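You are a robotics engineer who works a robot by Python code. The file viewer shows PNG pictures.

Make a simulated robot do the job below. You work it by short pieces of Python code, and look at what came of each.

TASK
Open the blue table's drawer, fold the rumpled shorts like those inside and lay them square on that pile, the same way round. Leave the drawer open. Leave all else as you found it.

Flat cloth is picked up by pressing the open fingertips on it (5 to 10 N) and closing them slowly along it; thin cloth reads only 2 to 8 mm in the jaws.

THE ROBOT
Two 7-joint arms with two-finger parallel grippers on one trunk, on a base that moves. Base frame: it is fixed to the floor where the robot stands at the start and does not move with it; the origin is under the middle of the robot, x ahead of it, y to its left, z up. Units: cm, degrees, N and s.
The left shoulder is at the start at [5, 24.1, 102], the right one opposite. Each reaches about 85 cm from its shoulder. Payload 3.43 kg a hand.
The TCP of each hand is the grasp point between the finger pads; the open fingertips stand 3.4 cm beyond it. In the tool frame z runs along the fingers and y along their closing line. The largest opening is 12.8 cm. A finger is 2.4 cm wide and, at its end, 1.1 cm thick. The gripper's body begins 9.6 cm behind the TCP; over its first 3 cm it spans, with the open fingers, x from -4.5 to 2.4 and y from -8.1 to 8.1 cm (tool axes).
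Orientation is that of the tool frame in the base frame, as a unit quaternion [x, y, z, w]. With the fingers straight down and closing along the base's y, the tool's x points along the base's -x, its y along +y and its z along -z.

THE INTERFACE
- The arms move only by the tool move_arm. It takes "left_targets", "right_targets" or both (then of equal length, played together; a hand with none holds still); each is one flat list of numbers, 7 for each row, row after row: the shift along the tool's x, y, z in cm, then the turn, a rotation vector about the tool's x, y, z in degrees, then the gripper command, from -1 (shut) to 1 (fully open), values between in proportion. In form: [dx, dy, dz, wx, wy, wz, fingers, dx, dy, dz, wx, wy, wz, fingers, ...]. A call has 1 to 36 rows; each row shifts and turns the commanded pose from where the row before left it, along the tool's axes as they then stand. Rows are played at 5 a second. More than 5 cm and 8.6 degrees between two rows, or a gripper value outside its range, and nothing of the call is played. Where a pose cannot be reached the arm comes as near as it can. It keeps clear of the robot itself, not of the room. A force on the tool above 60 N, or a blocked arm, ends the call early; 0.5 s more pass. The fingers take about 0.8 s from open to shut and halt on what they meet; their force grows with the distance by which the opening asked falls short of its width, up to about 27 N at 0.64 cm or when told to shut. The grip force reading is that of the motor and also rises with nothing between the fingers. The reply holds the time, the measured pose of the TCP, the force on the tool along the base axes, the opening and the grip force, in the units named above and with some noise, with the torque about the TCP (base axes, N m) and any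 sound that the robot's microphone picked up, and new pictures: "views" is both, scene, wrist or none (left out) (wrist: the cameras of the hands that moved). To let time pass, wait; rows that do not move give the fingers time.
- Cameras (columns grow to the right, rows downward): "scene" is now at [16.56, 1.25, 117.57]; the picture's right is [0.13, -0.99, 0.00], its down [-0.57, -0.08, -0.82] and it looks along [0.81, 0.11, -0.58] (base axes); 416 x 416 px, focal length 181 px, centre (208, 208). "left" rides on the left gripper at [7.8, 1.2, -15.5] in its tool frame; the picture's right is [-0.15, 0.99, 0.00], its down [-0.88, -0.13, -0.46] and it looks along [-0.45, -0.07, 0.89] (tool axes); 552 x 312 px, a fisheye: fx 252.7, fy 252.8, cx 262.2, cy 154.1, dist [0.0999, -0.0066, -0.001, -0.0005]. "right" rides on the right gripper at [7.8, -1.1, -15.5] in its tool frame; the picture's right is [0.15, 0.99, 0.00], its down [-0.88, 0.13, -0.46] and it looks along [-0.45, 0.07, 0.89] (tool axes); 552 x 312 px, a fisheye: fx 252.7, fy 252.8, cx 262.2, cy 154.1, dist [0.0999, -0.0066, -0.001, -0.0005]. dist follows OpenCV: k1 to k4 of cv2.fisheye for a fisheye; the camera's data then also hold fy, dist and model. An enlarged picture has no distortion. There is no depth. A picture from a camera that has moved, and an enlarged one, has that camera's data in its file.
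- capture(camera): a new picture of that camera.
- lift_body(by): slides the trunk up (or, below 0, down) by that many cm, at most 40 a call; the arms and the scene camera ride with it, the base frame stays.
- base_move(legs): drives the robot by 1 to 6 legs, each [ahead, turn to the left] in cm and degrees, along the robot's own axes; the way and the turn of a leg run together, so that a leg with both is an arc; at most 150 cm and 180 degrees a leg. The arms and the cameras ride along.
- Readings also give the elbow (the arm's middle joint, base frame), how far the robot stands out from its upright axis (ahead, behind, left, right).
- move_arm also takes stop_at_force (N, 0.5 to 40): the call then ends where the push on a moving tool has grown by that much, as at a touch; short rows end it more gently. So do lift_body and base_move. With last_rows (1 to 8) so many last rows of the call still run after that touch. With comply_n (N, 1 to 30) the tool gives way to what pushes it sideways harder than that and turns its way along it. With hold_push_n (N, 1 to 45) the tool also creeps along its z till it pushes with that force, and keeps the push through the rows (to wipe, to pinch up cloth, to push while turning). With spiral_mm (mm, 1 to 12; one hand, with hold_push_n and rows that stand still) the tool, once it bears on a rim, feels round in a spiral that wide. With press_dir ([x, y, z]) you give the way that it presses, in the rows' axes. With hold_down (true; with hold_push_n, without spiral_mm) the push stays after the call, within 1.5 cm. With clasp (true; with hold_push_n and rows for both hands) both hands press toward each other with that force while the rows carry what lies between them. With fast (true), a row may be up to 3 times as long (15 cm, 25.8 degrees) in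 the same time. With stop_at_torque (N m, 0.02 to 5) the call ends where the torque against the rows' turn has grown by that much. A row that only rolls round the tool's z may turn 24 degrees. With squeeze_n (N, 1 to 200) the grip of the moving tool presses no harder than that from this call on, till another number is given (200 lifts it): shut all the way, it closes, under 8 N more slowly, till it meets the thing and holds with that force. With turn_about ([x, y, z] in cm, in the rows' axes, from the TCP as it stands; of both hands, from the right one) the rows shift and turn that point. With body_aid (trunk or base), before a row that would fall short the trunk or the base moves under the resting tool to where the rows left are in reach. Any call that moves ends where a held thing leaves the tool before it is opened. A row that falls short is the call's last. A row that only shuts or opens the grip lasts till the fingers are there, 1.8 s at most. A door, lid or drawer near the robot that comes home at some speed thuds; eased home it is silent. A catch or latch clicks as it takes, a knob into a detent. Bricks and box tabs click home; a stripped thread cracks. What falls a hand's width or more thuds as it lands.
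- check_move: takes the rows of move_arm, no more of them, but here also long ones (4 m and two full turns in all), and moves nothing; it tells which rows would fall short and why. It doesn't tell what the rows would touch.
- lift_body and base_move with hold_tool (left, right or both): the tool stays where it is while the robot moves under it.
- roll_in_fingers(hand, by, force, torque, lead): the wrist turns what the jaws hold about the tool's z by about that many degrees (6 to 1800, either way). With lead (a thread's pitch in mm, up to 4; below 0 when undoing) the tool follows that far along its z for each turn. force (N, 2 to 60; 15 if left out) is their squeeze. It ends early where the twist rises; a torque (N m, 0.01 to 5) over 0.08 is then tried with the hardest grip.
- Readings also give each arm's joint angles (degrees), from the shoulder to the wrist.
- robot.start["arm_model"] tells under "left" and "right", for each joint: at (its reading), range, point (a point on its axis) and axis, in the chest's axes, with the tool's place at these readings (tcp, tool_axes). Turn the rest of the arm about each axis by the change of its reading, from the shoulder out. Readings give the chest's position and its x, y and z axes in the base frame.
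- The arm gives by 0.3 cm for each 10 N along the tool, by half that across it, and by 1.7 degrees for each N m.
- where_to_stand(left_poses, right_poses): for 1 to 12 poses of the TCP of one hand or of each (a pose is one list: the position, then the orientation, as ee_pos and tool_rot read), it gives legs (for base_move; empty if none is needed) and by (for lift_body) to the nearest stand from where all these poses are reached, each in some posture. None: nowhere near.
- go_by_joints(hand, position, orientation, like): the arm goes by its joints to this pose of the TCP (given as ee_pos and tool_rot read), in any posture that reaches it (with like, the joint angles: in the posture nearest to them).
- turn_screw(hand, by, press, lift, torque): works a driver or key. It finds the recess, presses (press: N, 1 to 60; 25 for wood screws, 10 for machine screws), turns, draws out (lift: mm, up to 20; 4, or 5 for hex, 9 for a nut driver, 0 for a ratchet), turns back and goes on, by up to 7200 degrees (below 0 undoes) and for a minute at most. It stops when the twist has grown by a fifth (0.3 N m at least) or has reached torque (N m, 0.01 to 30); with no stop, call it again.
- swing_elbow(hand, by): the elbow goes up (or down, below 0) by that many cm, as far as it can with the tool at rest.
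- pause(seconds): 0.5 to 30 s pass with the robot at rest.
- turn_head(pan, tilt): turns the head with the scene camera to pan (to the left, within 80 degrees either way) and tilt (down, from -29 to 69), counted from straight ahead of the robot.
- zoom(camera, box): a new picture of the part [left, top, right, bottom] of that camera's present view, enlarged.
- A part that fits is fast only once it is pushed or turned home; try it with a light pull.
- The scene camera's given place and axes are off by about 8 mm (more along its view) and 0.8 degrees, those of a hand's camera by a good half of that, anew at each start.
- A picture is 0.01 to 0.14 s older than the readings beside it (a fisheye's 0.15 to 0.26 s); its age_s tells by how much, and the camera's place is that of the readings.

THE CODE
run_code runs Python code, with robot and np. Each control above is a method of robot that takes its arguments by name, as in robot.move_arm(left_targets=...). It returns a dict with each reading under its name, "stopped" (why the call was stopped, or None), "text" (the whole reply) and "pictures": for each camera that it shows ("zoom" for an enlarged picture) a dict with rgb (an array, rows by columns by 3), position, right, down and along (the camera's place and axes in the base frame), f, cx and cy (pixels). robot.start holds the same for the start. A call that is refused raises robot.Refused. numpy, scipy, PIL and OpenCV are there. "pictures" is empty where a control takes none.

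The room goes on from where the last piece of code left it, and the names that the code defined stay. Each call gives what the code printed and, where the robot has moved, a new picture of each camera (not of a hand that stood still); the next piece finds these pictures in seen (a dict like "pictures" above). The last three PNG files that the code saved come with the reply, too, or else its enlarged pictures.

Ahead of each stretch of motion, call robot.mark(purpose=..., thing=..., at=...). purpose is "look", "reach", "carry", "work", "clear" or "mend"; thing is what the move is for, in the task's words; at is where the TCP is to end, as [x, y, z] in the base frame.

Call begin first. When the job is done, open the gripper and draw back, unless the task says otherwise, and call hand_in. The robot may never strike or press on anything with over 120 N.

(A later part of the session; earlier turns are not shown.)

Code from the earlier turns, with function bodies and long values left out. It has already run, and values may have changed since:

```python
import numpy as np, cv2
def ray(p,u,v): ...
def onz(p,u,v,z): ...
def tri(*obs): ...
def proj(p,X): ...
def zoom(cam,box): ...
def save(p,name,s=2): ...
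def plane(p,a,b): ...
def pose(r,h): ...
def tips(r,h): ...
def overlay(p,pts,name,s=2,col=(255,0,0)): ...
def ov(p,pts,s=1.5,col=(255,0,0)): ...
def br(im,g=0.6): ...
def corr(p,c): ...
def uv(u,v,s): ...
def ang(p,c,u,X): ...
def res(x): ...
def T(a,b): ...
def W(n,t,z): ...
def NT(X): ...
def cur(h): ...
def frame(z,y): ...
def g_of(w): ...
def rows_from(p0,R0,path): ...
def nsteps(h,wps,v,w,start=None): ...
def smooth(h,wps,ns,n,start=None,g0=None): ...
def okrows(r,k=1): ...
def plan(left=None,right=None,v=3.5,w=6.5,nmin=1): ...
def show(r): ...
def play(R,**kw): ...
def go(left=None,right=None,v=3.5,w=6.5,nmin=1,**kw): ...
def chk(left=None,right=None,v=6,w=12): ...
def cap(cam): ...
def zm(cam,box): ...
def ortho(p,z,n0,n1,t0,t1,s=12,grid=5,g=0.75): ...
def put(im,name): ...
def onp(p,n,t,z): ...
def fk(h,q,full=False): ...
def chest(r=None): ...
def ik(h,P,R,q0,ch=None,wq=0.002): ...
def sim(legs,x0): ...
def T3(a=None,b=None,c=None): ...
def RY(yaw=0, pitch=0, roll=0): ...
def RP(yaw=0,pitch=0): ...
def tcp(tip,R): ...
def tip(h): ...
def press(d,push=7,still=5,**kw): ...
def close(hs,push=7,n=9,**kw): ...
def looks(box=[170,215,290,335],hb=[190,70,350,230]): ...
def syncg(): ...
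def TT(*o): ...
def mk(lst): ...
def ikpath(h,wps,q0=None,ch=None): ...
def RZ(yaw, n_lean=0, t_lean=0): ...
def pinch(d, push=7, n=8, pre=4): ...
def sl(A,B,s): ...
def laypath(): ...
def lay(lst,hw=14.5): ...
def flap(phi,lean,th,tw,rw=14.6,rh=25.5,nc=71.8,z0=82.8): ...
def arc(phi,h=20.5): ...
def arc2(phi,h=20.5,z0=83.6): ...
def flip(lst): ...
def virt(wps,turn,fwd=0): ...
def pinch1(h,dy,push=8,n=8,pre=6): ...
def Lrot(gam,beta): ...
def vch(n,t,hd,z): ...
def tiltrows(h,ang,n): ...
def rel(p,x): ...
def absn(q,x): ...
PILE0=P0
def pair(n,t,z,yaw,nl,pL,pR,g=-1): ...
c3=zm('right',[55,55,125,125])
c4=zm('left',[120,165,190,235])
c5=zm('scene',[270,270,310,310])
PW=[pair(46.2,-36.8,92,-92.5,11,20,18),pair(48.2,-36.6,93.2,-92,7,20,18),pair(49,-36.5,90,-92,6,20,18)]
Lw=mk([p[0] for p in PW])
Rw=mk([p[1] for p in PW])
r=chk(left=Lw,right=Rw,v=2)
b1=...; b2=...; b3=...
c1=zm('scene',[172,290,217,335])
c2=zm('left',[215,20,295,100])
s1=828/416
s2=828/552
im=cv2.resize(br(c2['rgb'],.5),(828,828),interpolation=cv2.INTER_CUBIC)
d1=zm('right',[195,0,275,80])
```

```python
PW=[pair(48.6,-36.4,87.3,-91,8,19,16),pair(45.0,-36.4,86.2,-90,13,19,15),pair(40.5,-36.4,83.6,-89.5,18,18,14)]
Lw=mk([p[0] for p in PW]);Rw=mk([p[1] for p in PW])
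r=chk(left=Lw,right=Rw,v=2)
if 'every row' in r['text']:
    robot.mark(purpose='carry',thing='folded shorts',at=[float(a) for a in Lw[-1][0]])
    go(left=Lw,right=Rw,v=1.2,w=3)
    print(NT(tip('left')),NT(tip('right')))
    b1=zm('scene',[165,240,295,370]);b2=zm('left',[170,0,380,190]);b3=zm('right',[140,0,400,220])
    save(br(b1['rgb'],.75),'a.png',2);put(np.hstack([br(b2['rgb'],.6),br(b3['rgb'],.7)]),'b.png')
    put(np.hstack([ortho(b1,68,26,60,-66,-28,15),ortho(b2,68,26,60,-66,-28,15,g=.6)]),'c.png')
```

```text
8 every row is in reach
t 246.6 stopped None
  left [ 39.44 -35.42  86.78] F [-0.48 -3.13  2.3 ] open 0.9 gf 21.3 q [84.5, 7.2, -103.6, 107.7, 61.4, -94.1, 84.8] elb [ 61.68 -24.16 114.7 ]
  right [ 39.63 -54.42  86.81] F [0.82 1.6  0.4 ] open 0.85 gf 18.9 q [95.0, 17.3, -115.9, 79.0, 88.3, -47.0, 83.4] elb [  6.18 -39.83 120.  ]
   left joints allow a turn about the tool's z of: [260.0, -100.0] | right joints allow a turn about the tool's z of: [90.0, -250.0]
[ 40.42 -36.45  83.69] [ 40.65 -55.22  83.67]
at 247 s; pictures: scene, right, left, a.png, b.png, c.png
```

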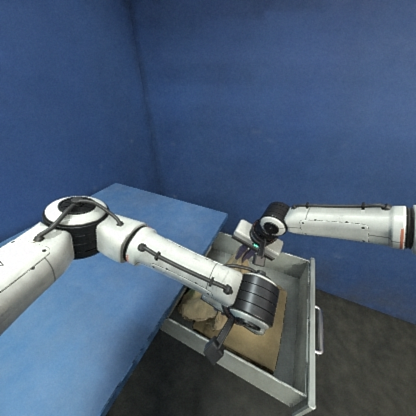

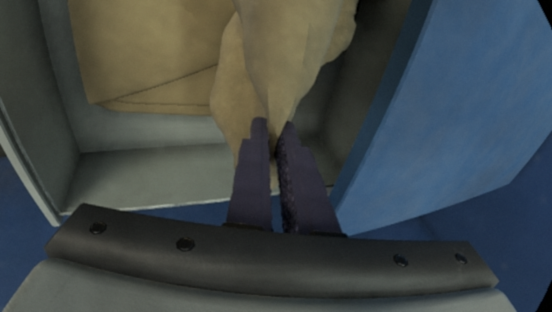

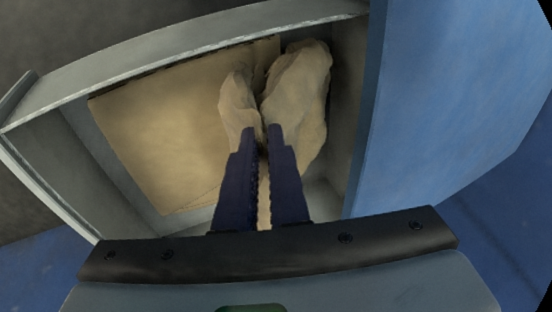

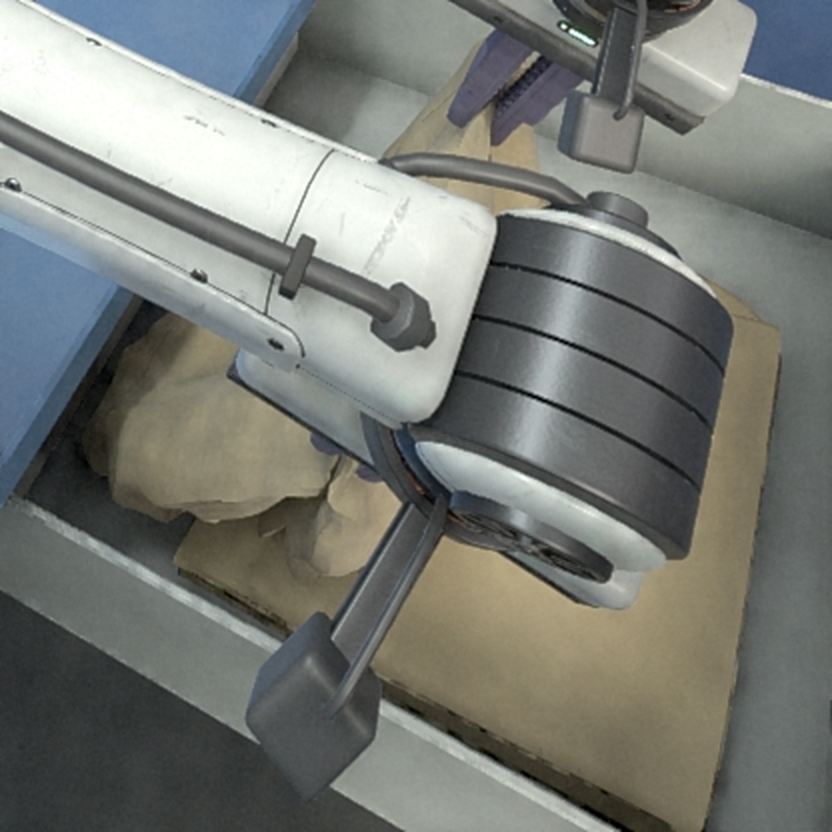

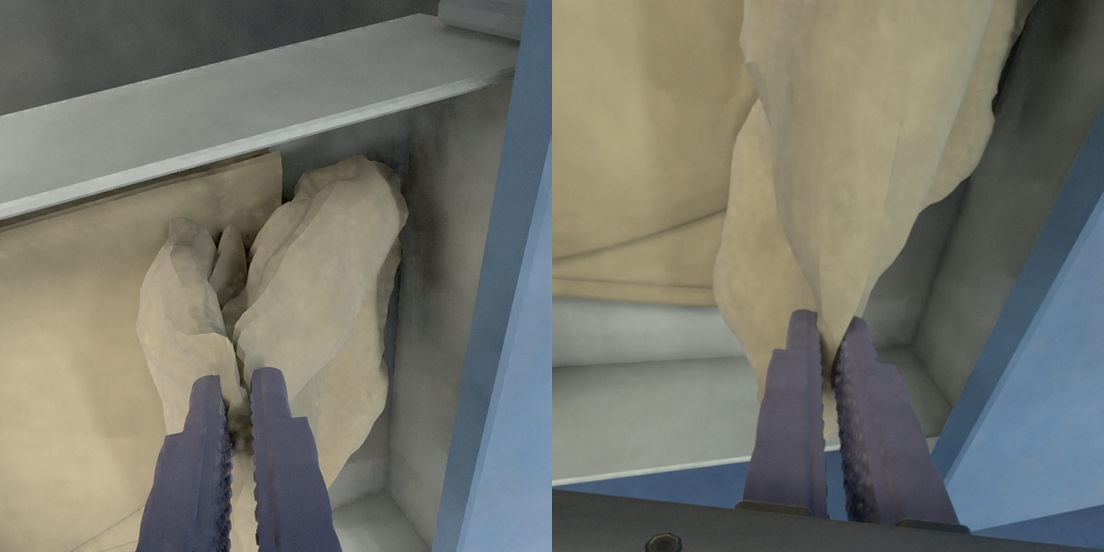

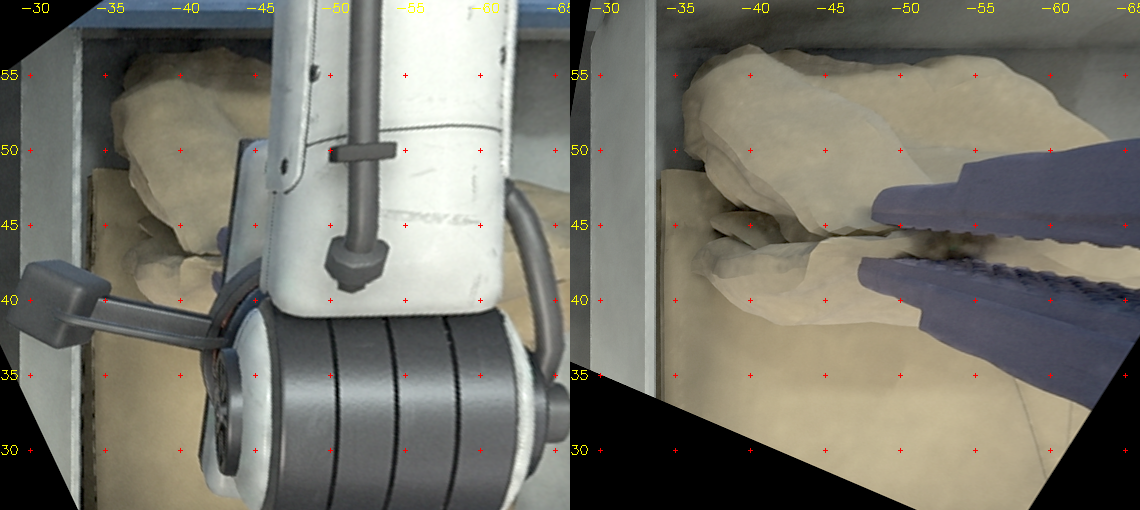

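```python
PW=[pair(35.5,-36.5,79.8,-90,19,18,14),pair(31,-36.5,75.2,-90.5,17,17,13),pair(27.8,-36.5,71.6,-91,15,17,13)]
Lw=mk([p[0] for p in PW]);Rw=mk([p[1] for p in PW])
r=chk(left=Lw,right=Rw,v=2)
if 'every row' in r['text']:
    robot.mark(purpose='carry',thing='folded shorts',at=[float(a) for a in Lw[-1][0]])
    go(left=Lw,right=Rw,v=1.3,w=3)
    print(NT(tip('left')),NT(tip('right')))
    b1=zm('scene',[165,240,325,400]);b2=cap('left');b3=cap('right')
    save(br(b1['rgb'],.75),'a.png',2);save(np.vstack([br(b2['rgb'],.6),br(b3['rgb'],.7)]),'b.png',1.6)
    put(np.hstack([ortho(b1,69,16,58,-66,-28,14),ortho(b2,69,16,58,-66,-28,14,g=.6),ortho(b3,69,16,58,-66,-28,14,g=.6)]),'c.png')
```

```text
10 every row is in reach
t 250.2 stopped None
  left [ 27.   -35.54  74.76] F [ 1.95 -1.23  1.1 ] open 0.9 gf 22.1 q [68.6, -15.6, -111.9, 78.7, 53.1, -85.0, 85.2] elb [ 49.06 -23.98 106.7 ]
  right [ 26.6  -54.62  74.78] F [3.19 0.95 0.7 ] open 0.85 gf 19.2 q [85.6, 30.9, -124.1, 83.4, 77.2, -35.6, 82.0] elb [ -1.33 -39.12 114.8 ]
   left joints allow a turn about the tool's z of: [20.0, -120.0] | right joints allow a turn about the tool's z of: [90.0, -250.0]
[ 27.84 -36.56  71.63] [ 27.45 -55.4   71.58]
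at 251 s; pictures: scene, right, left, a.png, b.png, c.png
```

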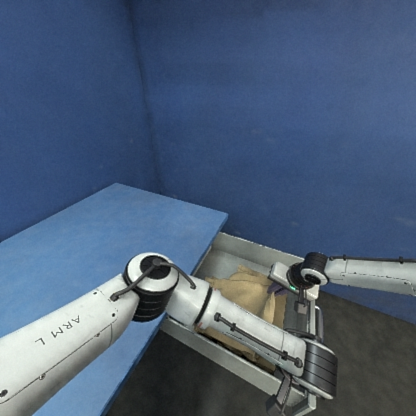

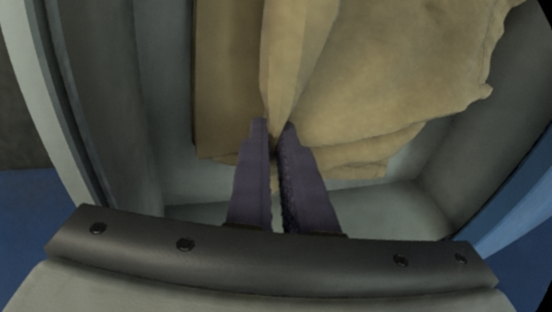

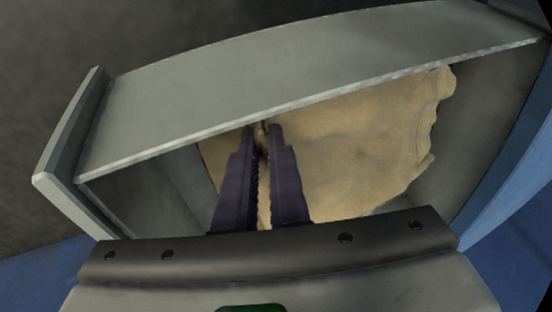

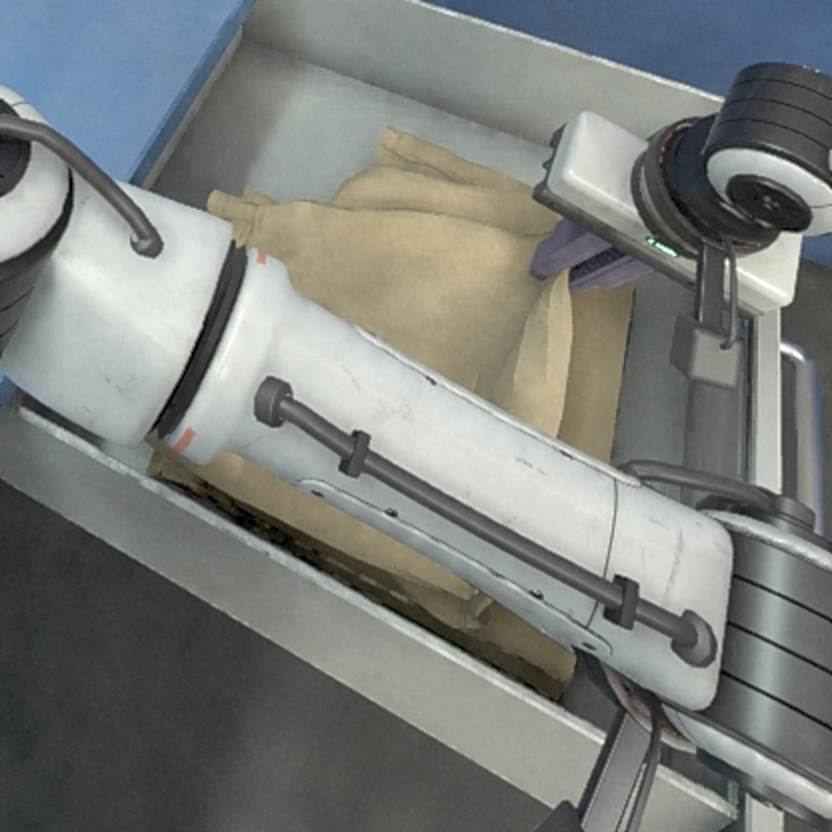

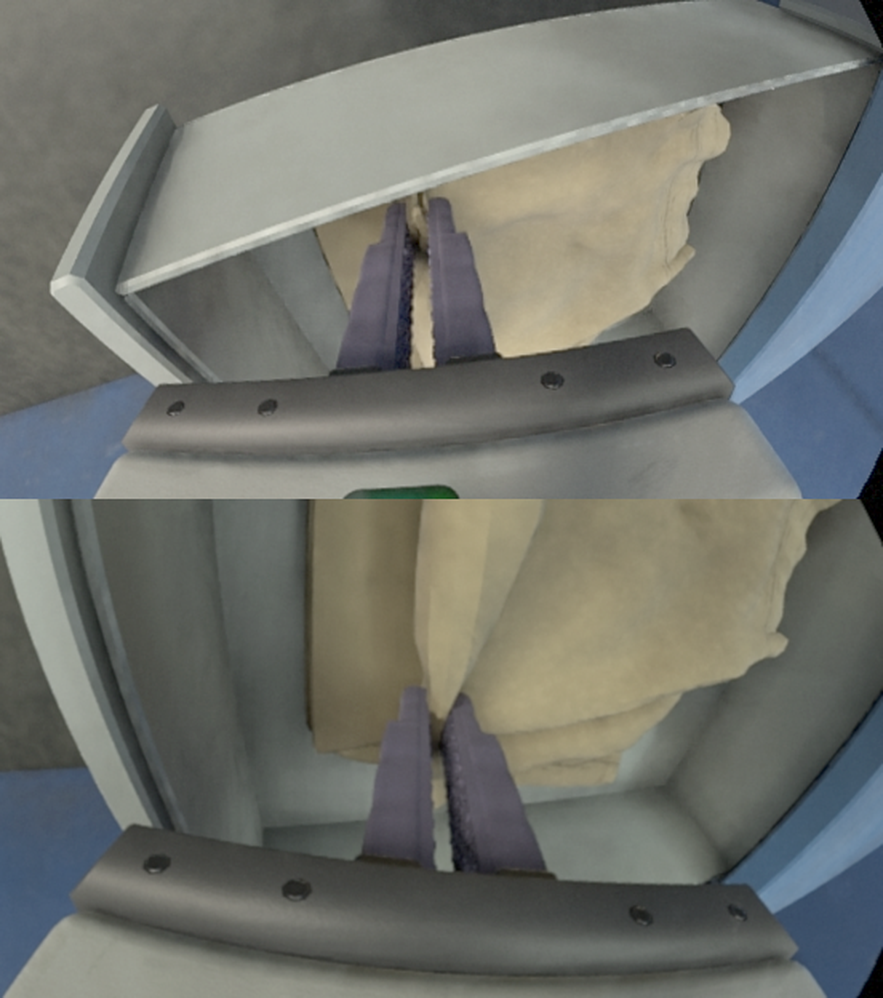

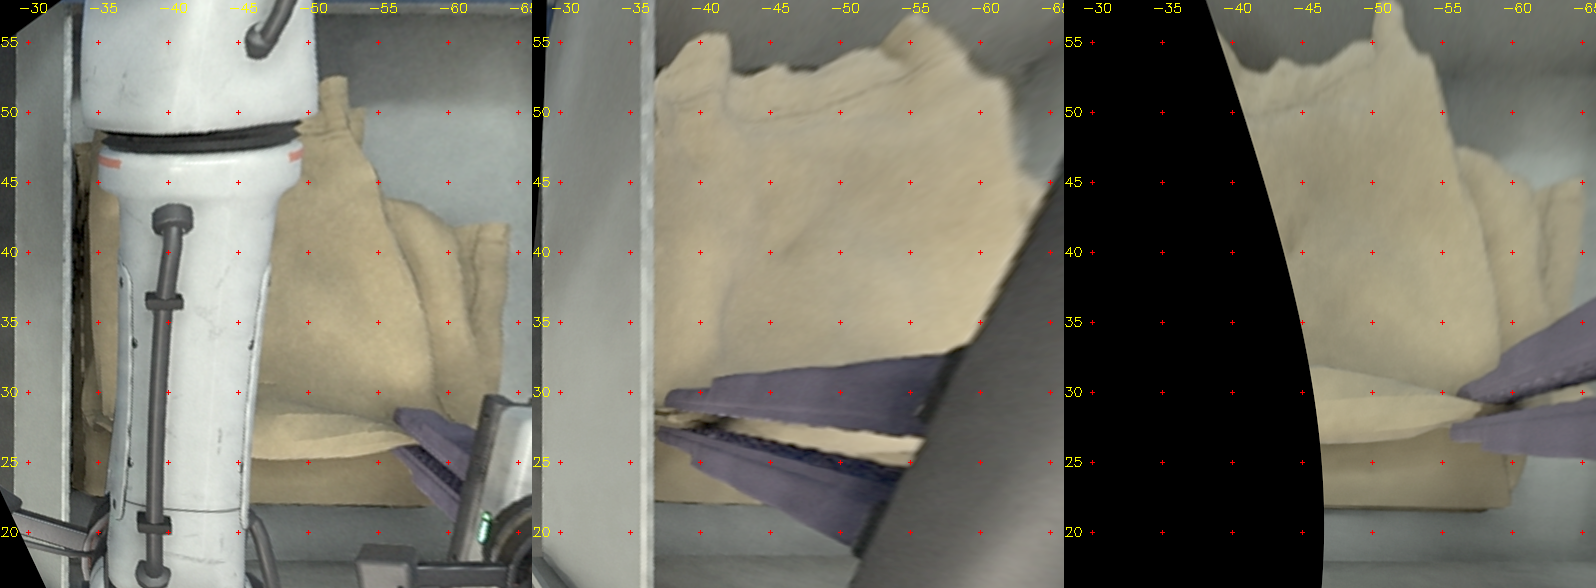

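```python
print('band far corner',TT((b1,210,195,2),(b3,785,645-499,1.6),(b2,693,250,1.6)))
print('hem corner',TT((b1,388,128,2),(b3,612,782-499,1.6)))
for z in(70,71.5,73):
    print(z,'L band near',NT(onz(b2,*uv(728,130,1.6),z)),'L mid',NT(onz(b2,*uv(698,180,1.6),z)),'R mid',NT(onz(b3,*uv(803,540-499,1.6),z)),'R near',NT(onz(b3,*uv(830,505-499,1.6),z)))
e1=zm('left',[380,40,480,200]);e2=zm('right',[430,0,540,130]);e3=zm('scene',[180,300,280,385])
put(np.hstack([br(e1['rgb'],.6),br(e2['rgb'],.6),cv2.resize(br(e3['rgb'],.7),(552,552))]),'a.png')
```

```text
band far corner (array([ 51.7 , -49.93,  71.96]), [0.33, 0.14, 0.23])
hem corner (array([ 41.51, -61.76,  71.85]), [0.09, 0.09])
70 L band near [ 53.42 -38.79  70.  ] L mid [ 51.41 -43.03  70.  ] R mid [ 51.12 -43.01  70.  ] R near [ 52.66 -40.03  70.  ]
71.5 L band near [ 50.97 -37.42  71.5 ] L mid [ 49.13 -41.29  71.5 ] R mid [ 48.46 -43.12  71.5 ] R near [ 49.86 -40.42  71.5 ]
73 L band near [ 48.51 -36.05  73.  ] L mid [ 46.84 -39.55  73.  ] R mid [ 45.8  -43.23  73.  ] R near [ 47.06 -40.8   73.  ]
at 251 s; pictures: a.png
```

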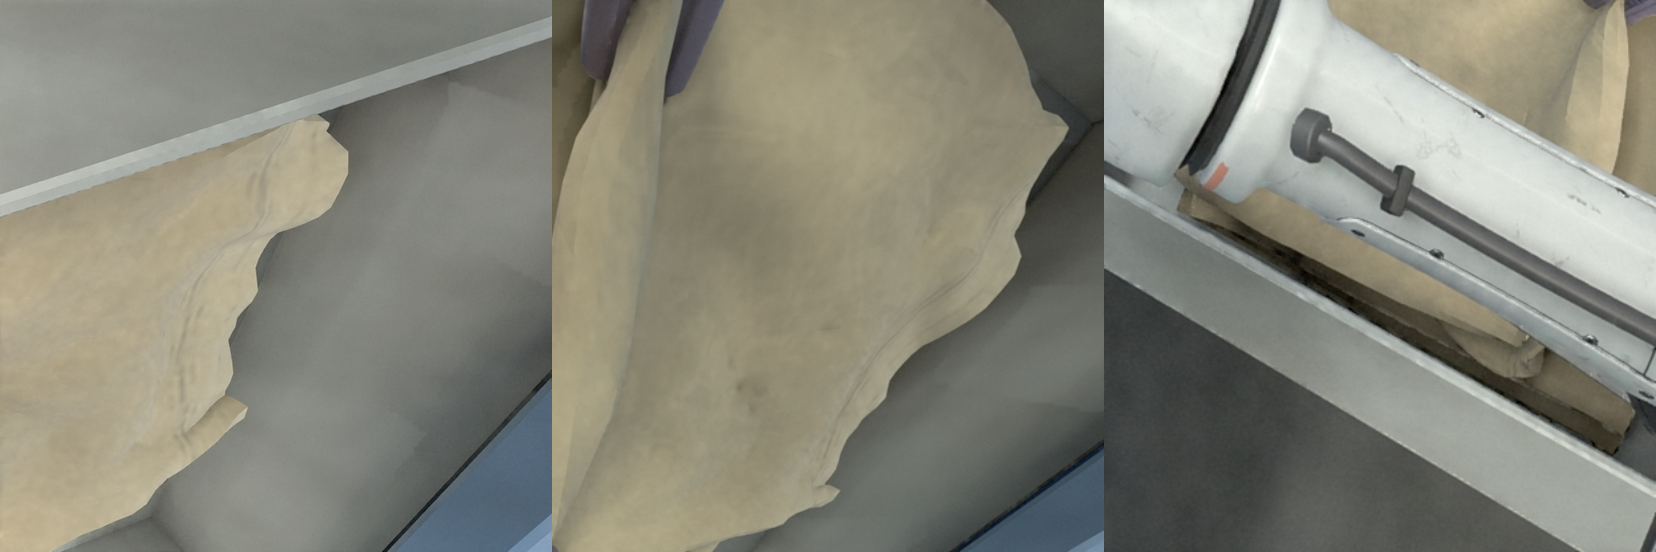

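```python
go1=g_of(3.8)
PW=[pair(25.5,-36.6,70.6,-92,15,17,13)]
Lw=mk([p[0] for p in PW]);Rw=mk([p[1] for p in PW])
r=chk(left=Lw,right=Rw,v=2)
if 'every row' in r['text']:
    robot.mark(purpose='carry',thing='folded shorts',at=[float(a) for a in Lw[-1][0]])
    go(left=Lw,right=Rw,v=0.8,w=3)
    print(NT(tip('left')),NT(tip('right')))
    b1=zm('scene',[165,240,325,400]);b2=cap('left');b3=cap('right')
    save(br(b1['rgb'],.75),'a.png',2);save(np.vstack([br(b2['rgb'],.6),br(b3['rgb'],.7)]),'b.png',1.6)
    put(np.hstack([ortho(b1,71,16,58,-66,-28,14),ortho(b2,71,16,58,-66,-28,14,g=.6),ortho(b3,71,16,58,-66,-28,14,g=.6)]),'c.png')
```

```text
3 every row is in reach
t 253.2 stopped None
  left [ 24.7  -35.6   73.76] F [ 1.5  -1.67  4.  ] open 0.9 gf 22.6 q [35.8, -16.5, -79.5, 72.9, 10.2, -99.9, 58.2] elb [ 45.78 -14.87  94.6 ]
  right [ 24.05 -54.59  73.88] F [3.19 1.17 1.7 ] open 0.88 gf 18.7 q [84.7, 34.5, -124.7, 84.9, 75.3, -34.0, 81.9] elb [ -3.2  -38.61 114.5 ]
   left joints allow a turn about the tool's z of: [10.0, -10.0] | right joints allow a turn about the tool's z of: [100.0, -260.0]
[ 25.51 -36.61  70.62] [ 24.9  -55.39  70.69]
at 254 s; pictures: scene, right, left, a.png, b.png, c.png
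```

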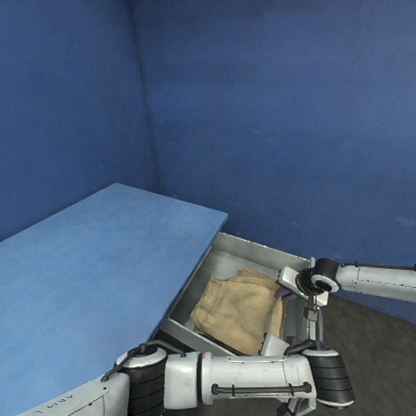

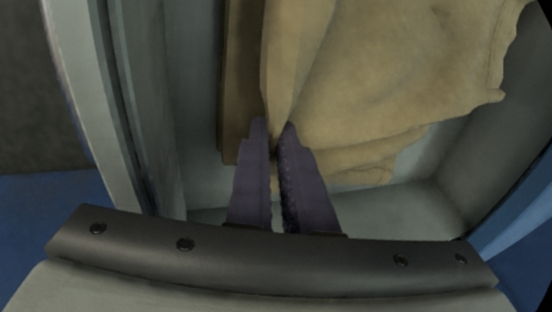

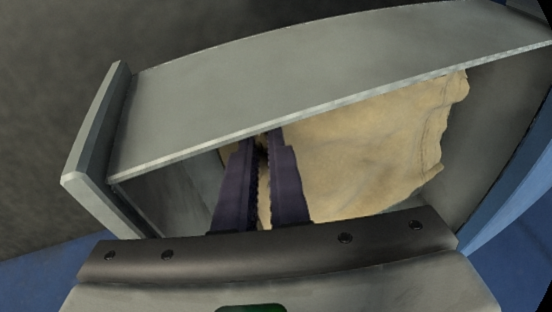

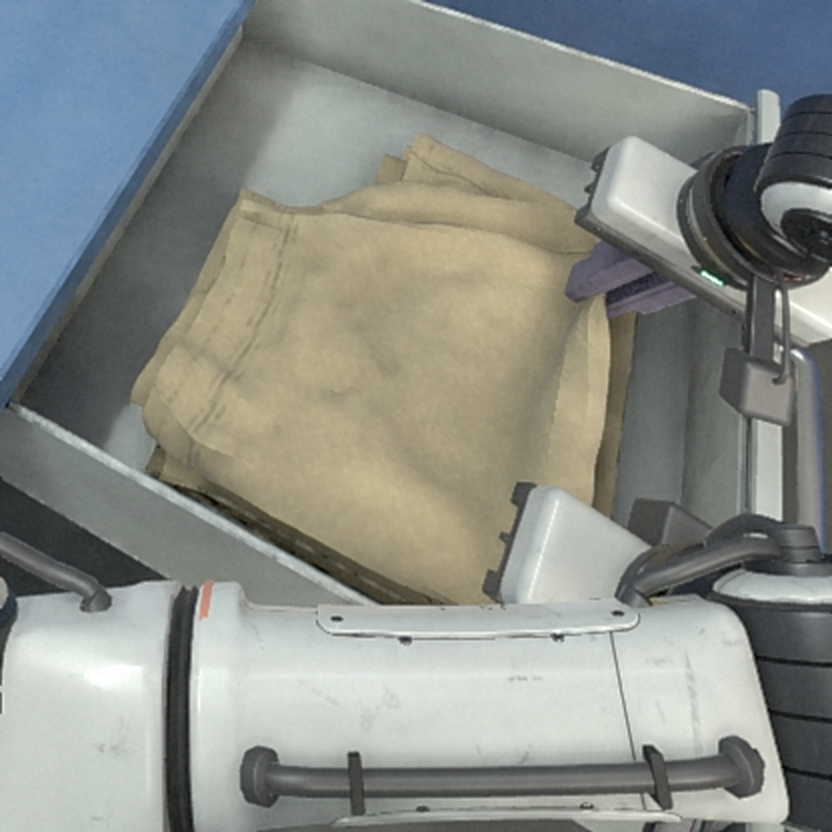

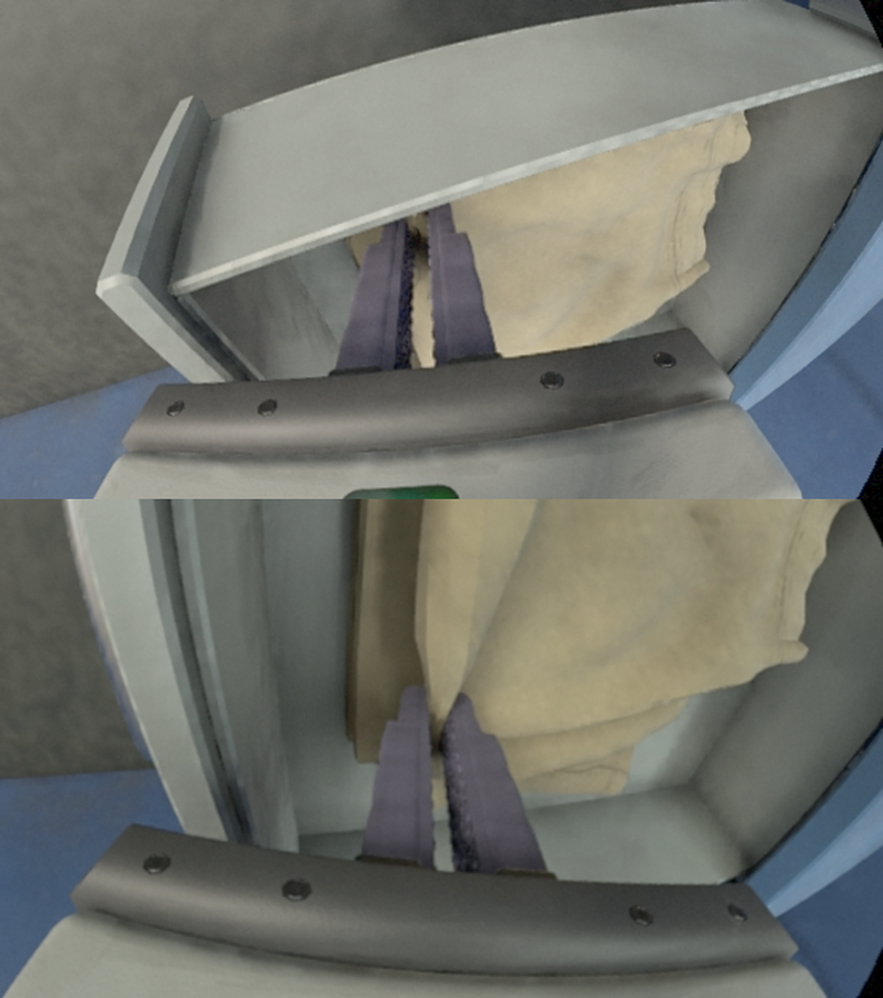

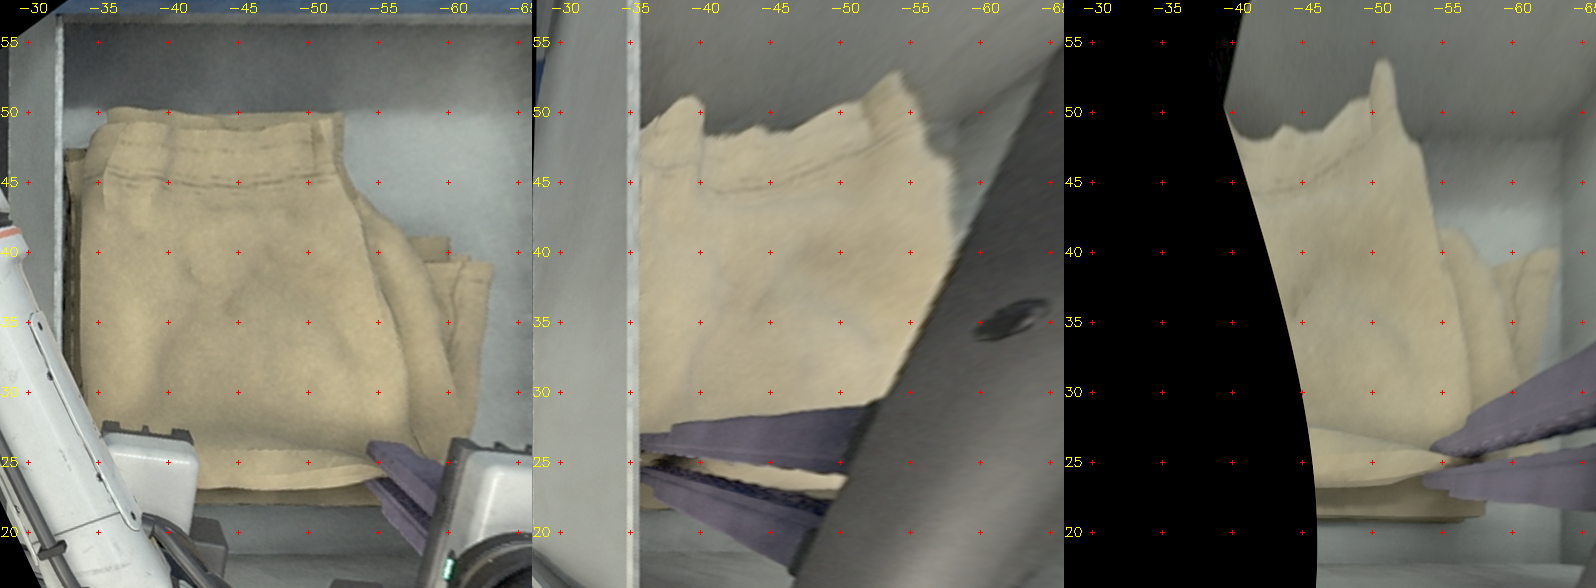

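```python
gO=g_of(3.8)
RLc=cur('left')[1];RRc=cur('right')[1]
RLf=RZ(-80,0,-20);RRf=RZ(-85,0,-20)
Lw=mk([((24.2,-36.6,76),RLc,gO),((27,-36.6,86),sl(RLc,RLf,.4),gO),((42,-32,103),RLf,gO)])
Rw=mk([((23.4,-55.4,76),RRc,gO),((23,-55,86),sl(RRc,RRf,.4),gO),((17,-51,103),RRf,gO)])
r=chk(left=Lw,right=Rw,v=3)
if 'every row' in r['text']:
    robot.mark(purpose='clear',thing='folded shorts',at=[float(a) for a in Lw[-1][0]])
    n=5;R={}
    for h in('left','right'):
        R[h+'_targets']=sum([[0,-1.3/n,-0.3/n,0,0,0,float(g)] for g in np.linspace(g_of(1.2),gO,n)],[])+[0,0,0,0,0,0,float(gO)]
    r=play(R)
    if not r['stopped']:
        go(left=Lw,right=Rw,v=2.6,w=4)
    print(NT(tip('left')),NT(tip('right')))
    b1=zm('scene',[155,220,335,400]);b2=cap('left');b3=cap('right')
    save(br(b1['rgb'],.75),'a.png',2.2);save(np.vstack([br(b2['rgb'],.7),br(b3['rgb'],.7)]),'b.png',1.6)
    put(np.hstack([ortho(b1,70.5,14,58,-70,-28,16),ortho(PILE0,67.8,14,58,-70,-28,16)]),'c.png')
```

```text
15 left hand would fall short: row 1, 2, 3 (row 1: the arm would meet the robot's body; short by 1.8 cm and 0.0 degrees; another posture of the arm reaches the last pose; with body_aid the robot looks for a place from which the rows are in reach)
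at 256 s; pictures: scene
```

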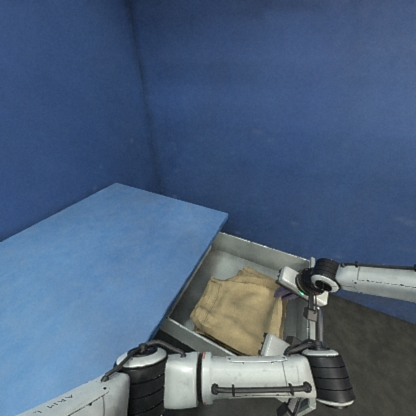

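```python
print(NT(tip('left')),NT(tip('right')))
Rmid=pair(0,0,0,-90,9,17,13)[0][1]
for name,Lw in (('a',mk([((25.5,-36.7,75),RLc,gO),((28,-36.6,86),sl(RLc,RLf,.5),gO),((42,-32,103),RLf,gO)])),
               ('b',mk([((25.3,-36.7,75),Rmid,gO),((28,-36.6,86),sl(RLc,RLf,.7),gO),((42,-32,103),RLf,gO)]))):
    print(name);chk(left=Lw,right=Rw,v=2.6)
# opening rows with the wrist easing upright while the fingertip shifts
for sh,nl in((0,15),(0.7,12),(1.2,9),(1.2,6)):
    Lo=mk([((25.5-sh,-36.6,70.7),pair(0,0,0,-92,nl,17,13)[0][1],gO)])
    print(sh,nl);chk(left=Lo,v=0.4,w=2)
```

```text
[ 25.51 -36.61  70.62] [ 24.9  -55.39  70.69]
a
17 left hand would fall short: row 2, 3 (row 2: the arm would meet the robot's body; short by 1.5 cm and 0.0 degrees; another posture of the arm reaches the last pose; with body_aid the robot looks for a place from which the rows are in reach)
b
17 every row is in reach
0 15
2 every row is in reach
0.7 12
3 every row is in reach
1.2 9
5 every row is in reach
1.2 6
6 every row is in reach
at 256 s; pictures: scene
```

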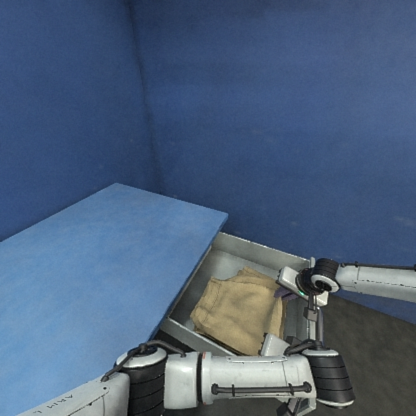

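```python
Po=pair(24.3,-36.6,70.8,-92,10,17,13,gO)
Lo=mk([Po[0]]);Ro=mk([Po[1]])
r=chk(left=Lo,right=Ro,v=0.4,w=2)
if 'every row' in r['text']:
    robot.mark(purpose='clear',thing='folded shorts',at=[float(a) for a in tcp(W(42,-32,103),RLf)])
    R=plan(Lo,Ro,0.3,2,5)
    for k in R: R[k]=R[k]+[0,0,0,0,0,0,float(gO)]
    r=play(R)
    R6_=pair(0,0,0,-91,6,17,13)
    Lw=mk([((24.3,-36.7,76),R6_[0][1],gO),((27.5,-36.6,86),sl(R6_[0][1],RLf,.6),gO),((42,-32,103),RLf,gO)])
    Rw=mk([((23.4,-55.4,76),Po[1][1],gO),((23,-55,86),sl(Po[1][1],RRf,.4),gO),((17,-51,103),RRf,gO)])
    if not r['stopped'] and 'every row' in chk(left=Lw,right=Rw,v=2.6)['text']:
        go(left=Lw,right=Rw,v=2.6,w=4)
    print(NT(tip('left')),NT(tip('right')))
    b1=zm('scene',[155,220,335,400]);b2=cap('left');b3=cap('right')
    save(br(b1['rgb'],.75),'a.png',2.2);save(np.vstack([br(b2['rgb'],.7),br(b3['rgb'],.7)]),'b.png',1.6)
    put(np.hstack([ortho(b1,70.5,14,58,-70,-28,16),ortho(PILE0,67.8,14,58,-70,-28,16)]),'c.png')
```

```text
4 every row is in reach
t 257.0 stopped None
  left [ 23.73 -35.53  73.97] F [ 0.33 -2.64  1.7 ] open 3.77 gf 0.1 q [34.8, -14.7, -77.8, 76.0, 11.3, -97.1, 58.1] elb [ 46.58 -14.38  94.2 ]
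  right [ 23.03 -54.6   73.96] F [ 1.31  1.01 -0.3 ] open 3.85 gf 0.1 q [84.6, 32.9, -123.4, 84.1, 74.6, -41.2, 82.2] elb [ -2.4  -38.79 114.5 ]
   left joints allow a turn about the tool's z of: [70.0, -20.0] | right joints allow a turn about the tool's z of: [90.0, -250.0]
16 every row is in reach
t 260.6 stopped None
  left [ 42.1  -30.91 106.19] F [ 0.13 -0.18  0.6 ] open 3.77 gf 0.0 q [93.0, 26.2, -69.6, 126.5, 85.1, -103.3, 91.2] elb [ 70.76 -19.17 119.8 ]
  right [ 16.98 -49.92 106.23] F [2.48 1.54 0.  ] open 3.85 gf 0.1 q [127.7, 49.0, -115.2, 113.5, 94.3, -80.0, 72.0] elb [-11.4  -32.03 130.2 ]
   left joints allow a turn about the tool's z of: [260.0, -80.0] | right joints allow a turn about the tool's z of: [100.0, -240.0]
[ 42.09 -32.06 102.99] [ 16.98 -51.08 103.03]
at 261 s; pictures: scene, right, left, a.png, b.png, c.png
```

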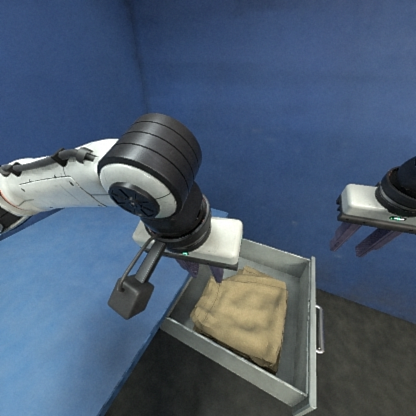

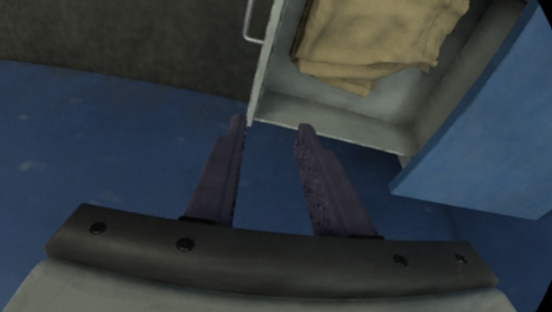

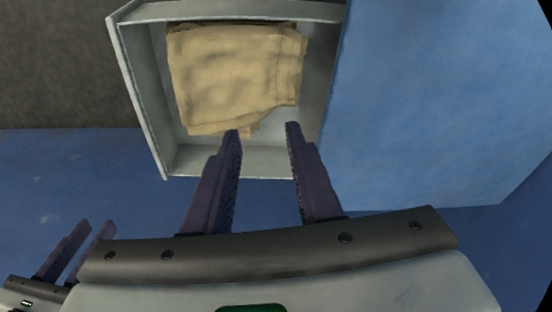

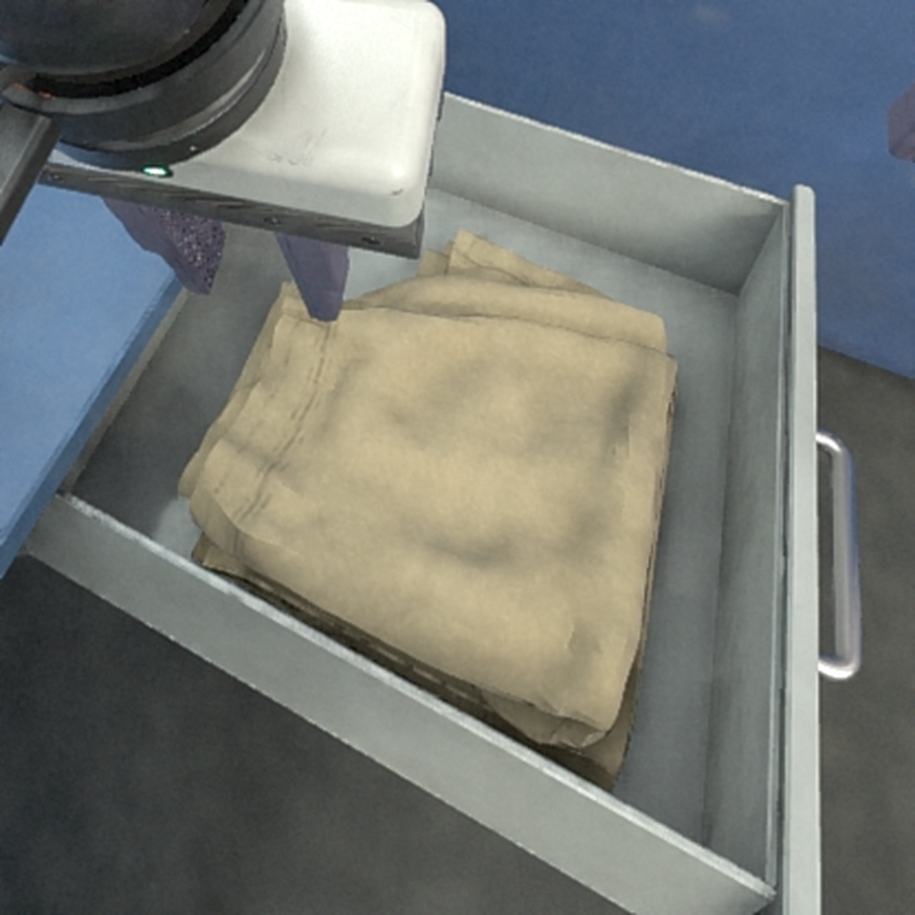

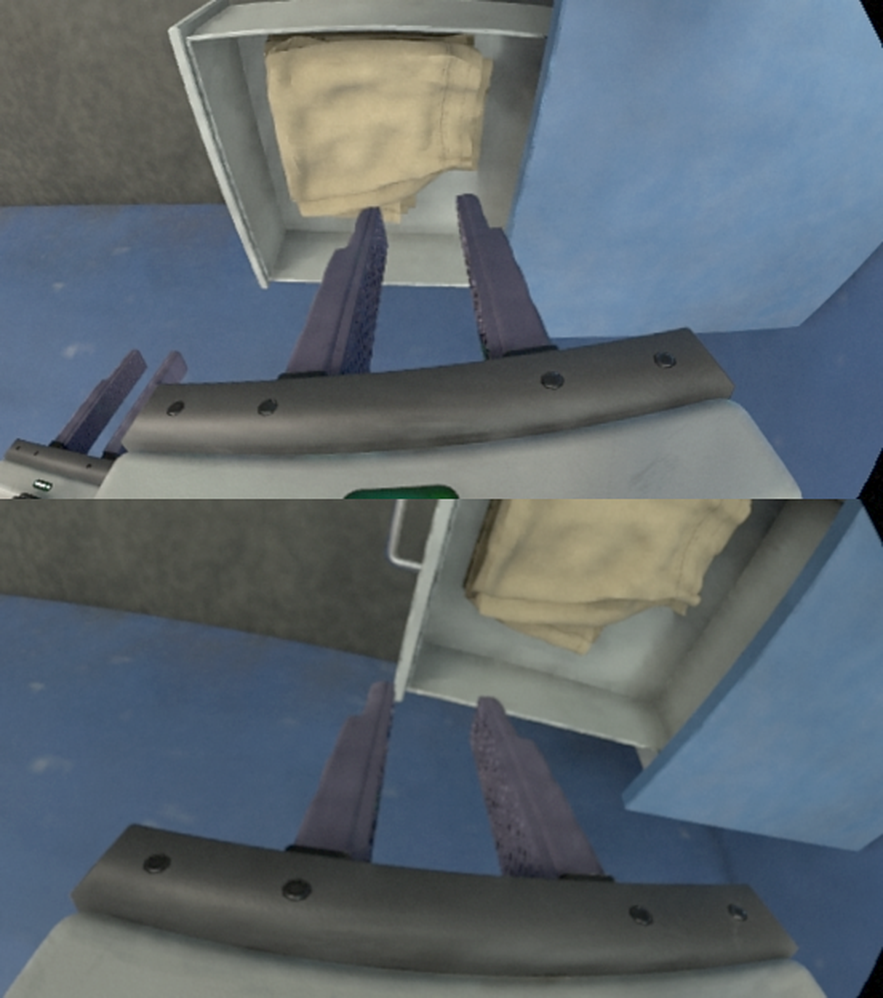

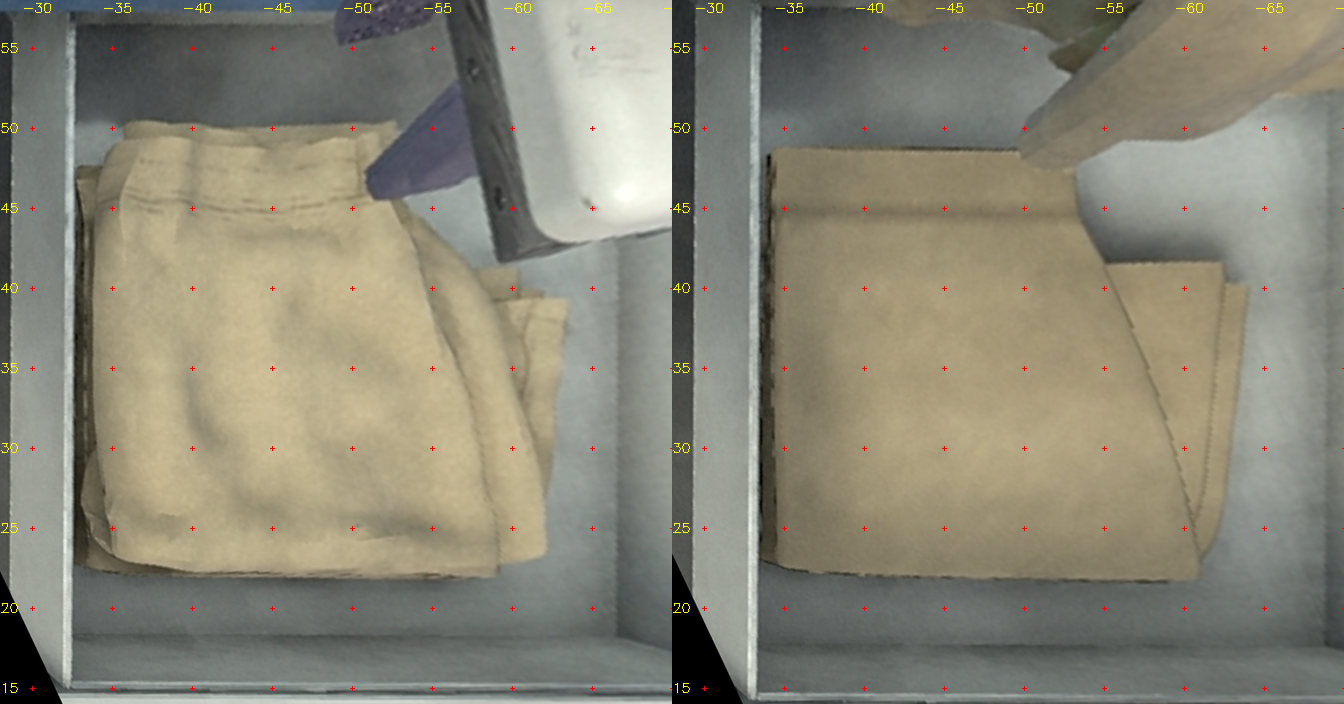

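```python
f1=zm('left',[155,5,320,150]);f2=zm('right',[280,0,480,110]);f3=zm('scene',[180,255,300,380])
put(np.hstack([cv2.resize(br(f1['rgb'],.75),(828,828),interpolation=cv2.INTER_CUBIC),cv2.resize(br(f2['rgb'],.7),(828,828),interpolation=cv2.INTER_CUBIC)]),'a.png')
# old pile outline drawn into the new pictures
out=np.array([W(*p) for p in[(22.5,-34.3,67.8),(21.8,-60.8,67.8),(41.6,-62.2,67.3),(41.6,-55,67.3),(48.7,-52.9,67.6),(48.7,-34.3,67.6)]])
ims=[]
for p in(f3,f1):
    s=828/p['rgb'].shape[0];im=cv2.resize(br(p['rgb'],.75),(828,828),interpolation=cv2.INTER_CUBIC)
    cv2.polylines(im,[(proj(p,out)*s).astype(np.int32)],True,(255,0,0),1);ims.append(im)
put(np.hstack(ims),'b.png')
print('fold far inner',TT((b1,663,320,2.2),(b2,302,215,1.6)),'hem',TT((b1,461,230,2.2),(b2,400,222,1.6),(b3,586,654-499,1.6)),'band near',TT((b1,179,490,2.2),(b2,491,60,1.6)))
put(np.hstack([ortho(f3,71,16,56,-68,-28,16),ortho(f1,71,16,56,-68,-28,16)]),'c.png')
```

```text
fold far inner (array([ 23.4 , -60.97,  71.61]), [0.05, 0.05]) hem (array([ 39.13, -62.36,  71.56]), [0.1, 0.21, 0.14]) band near (array([ 50.43, -36.17,  69.46]), [0.08, 0.08])
at 261 s; pictures: a.png, b.png, c.png
```

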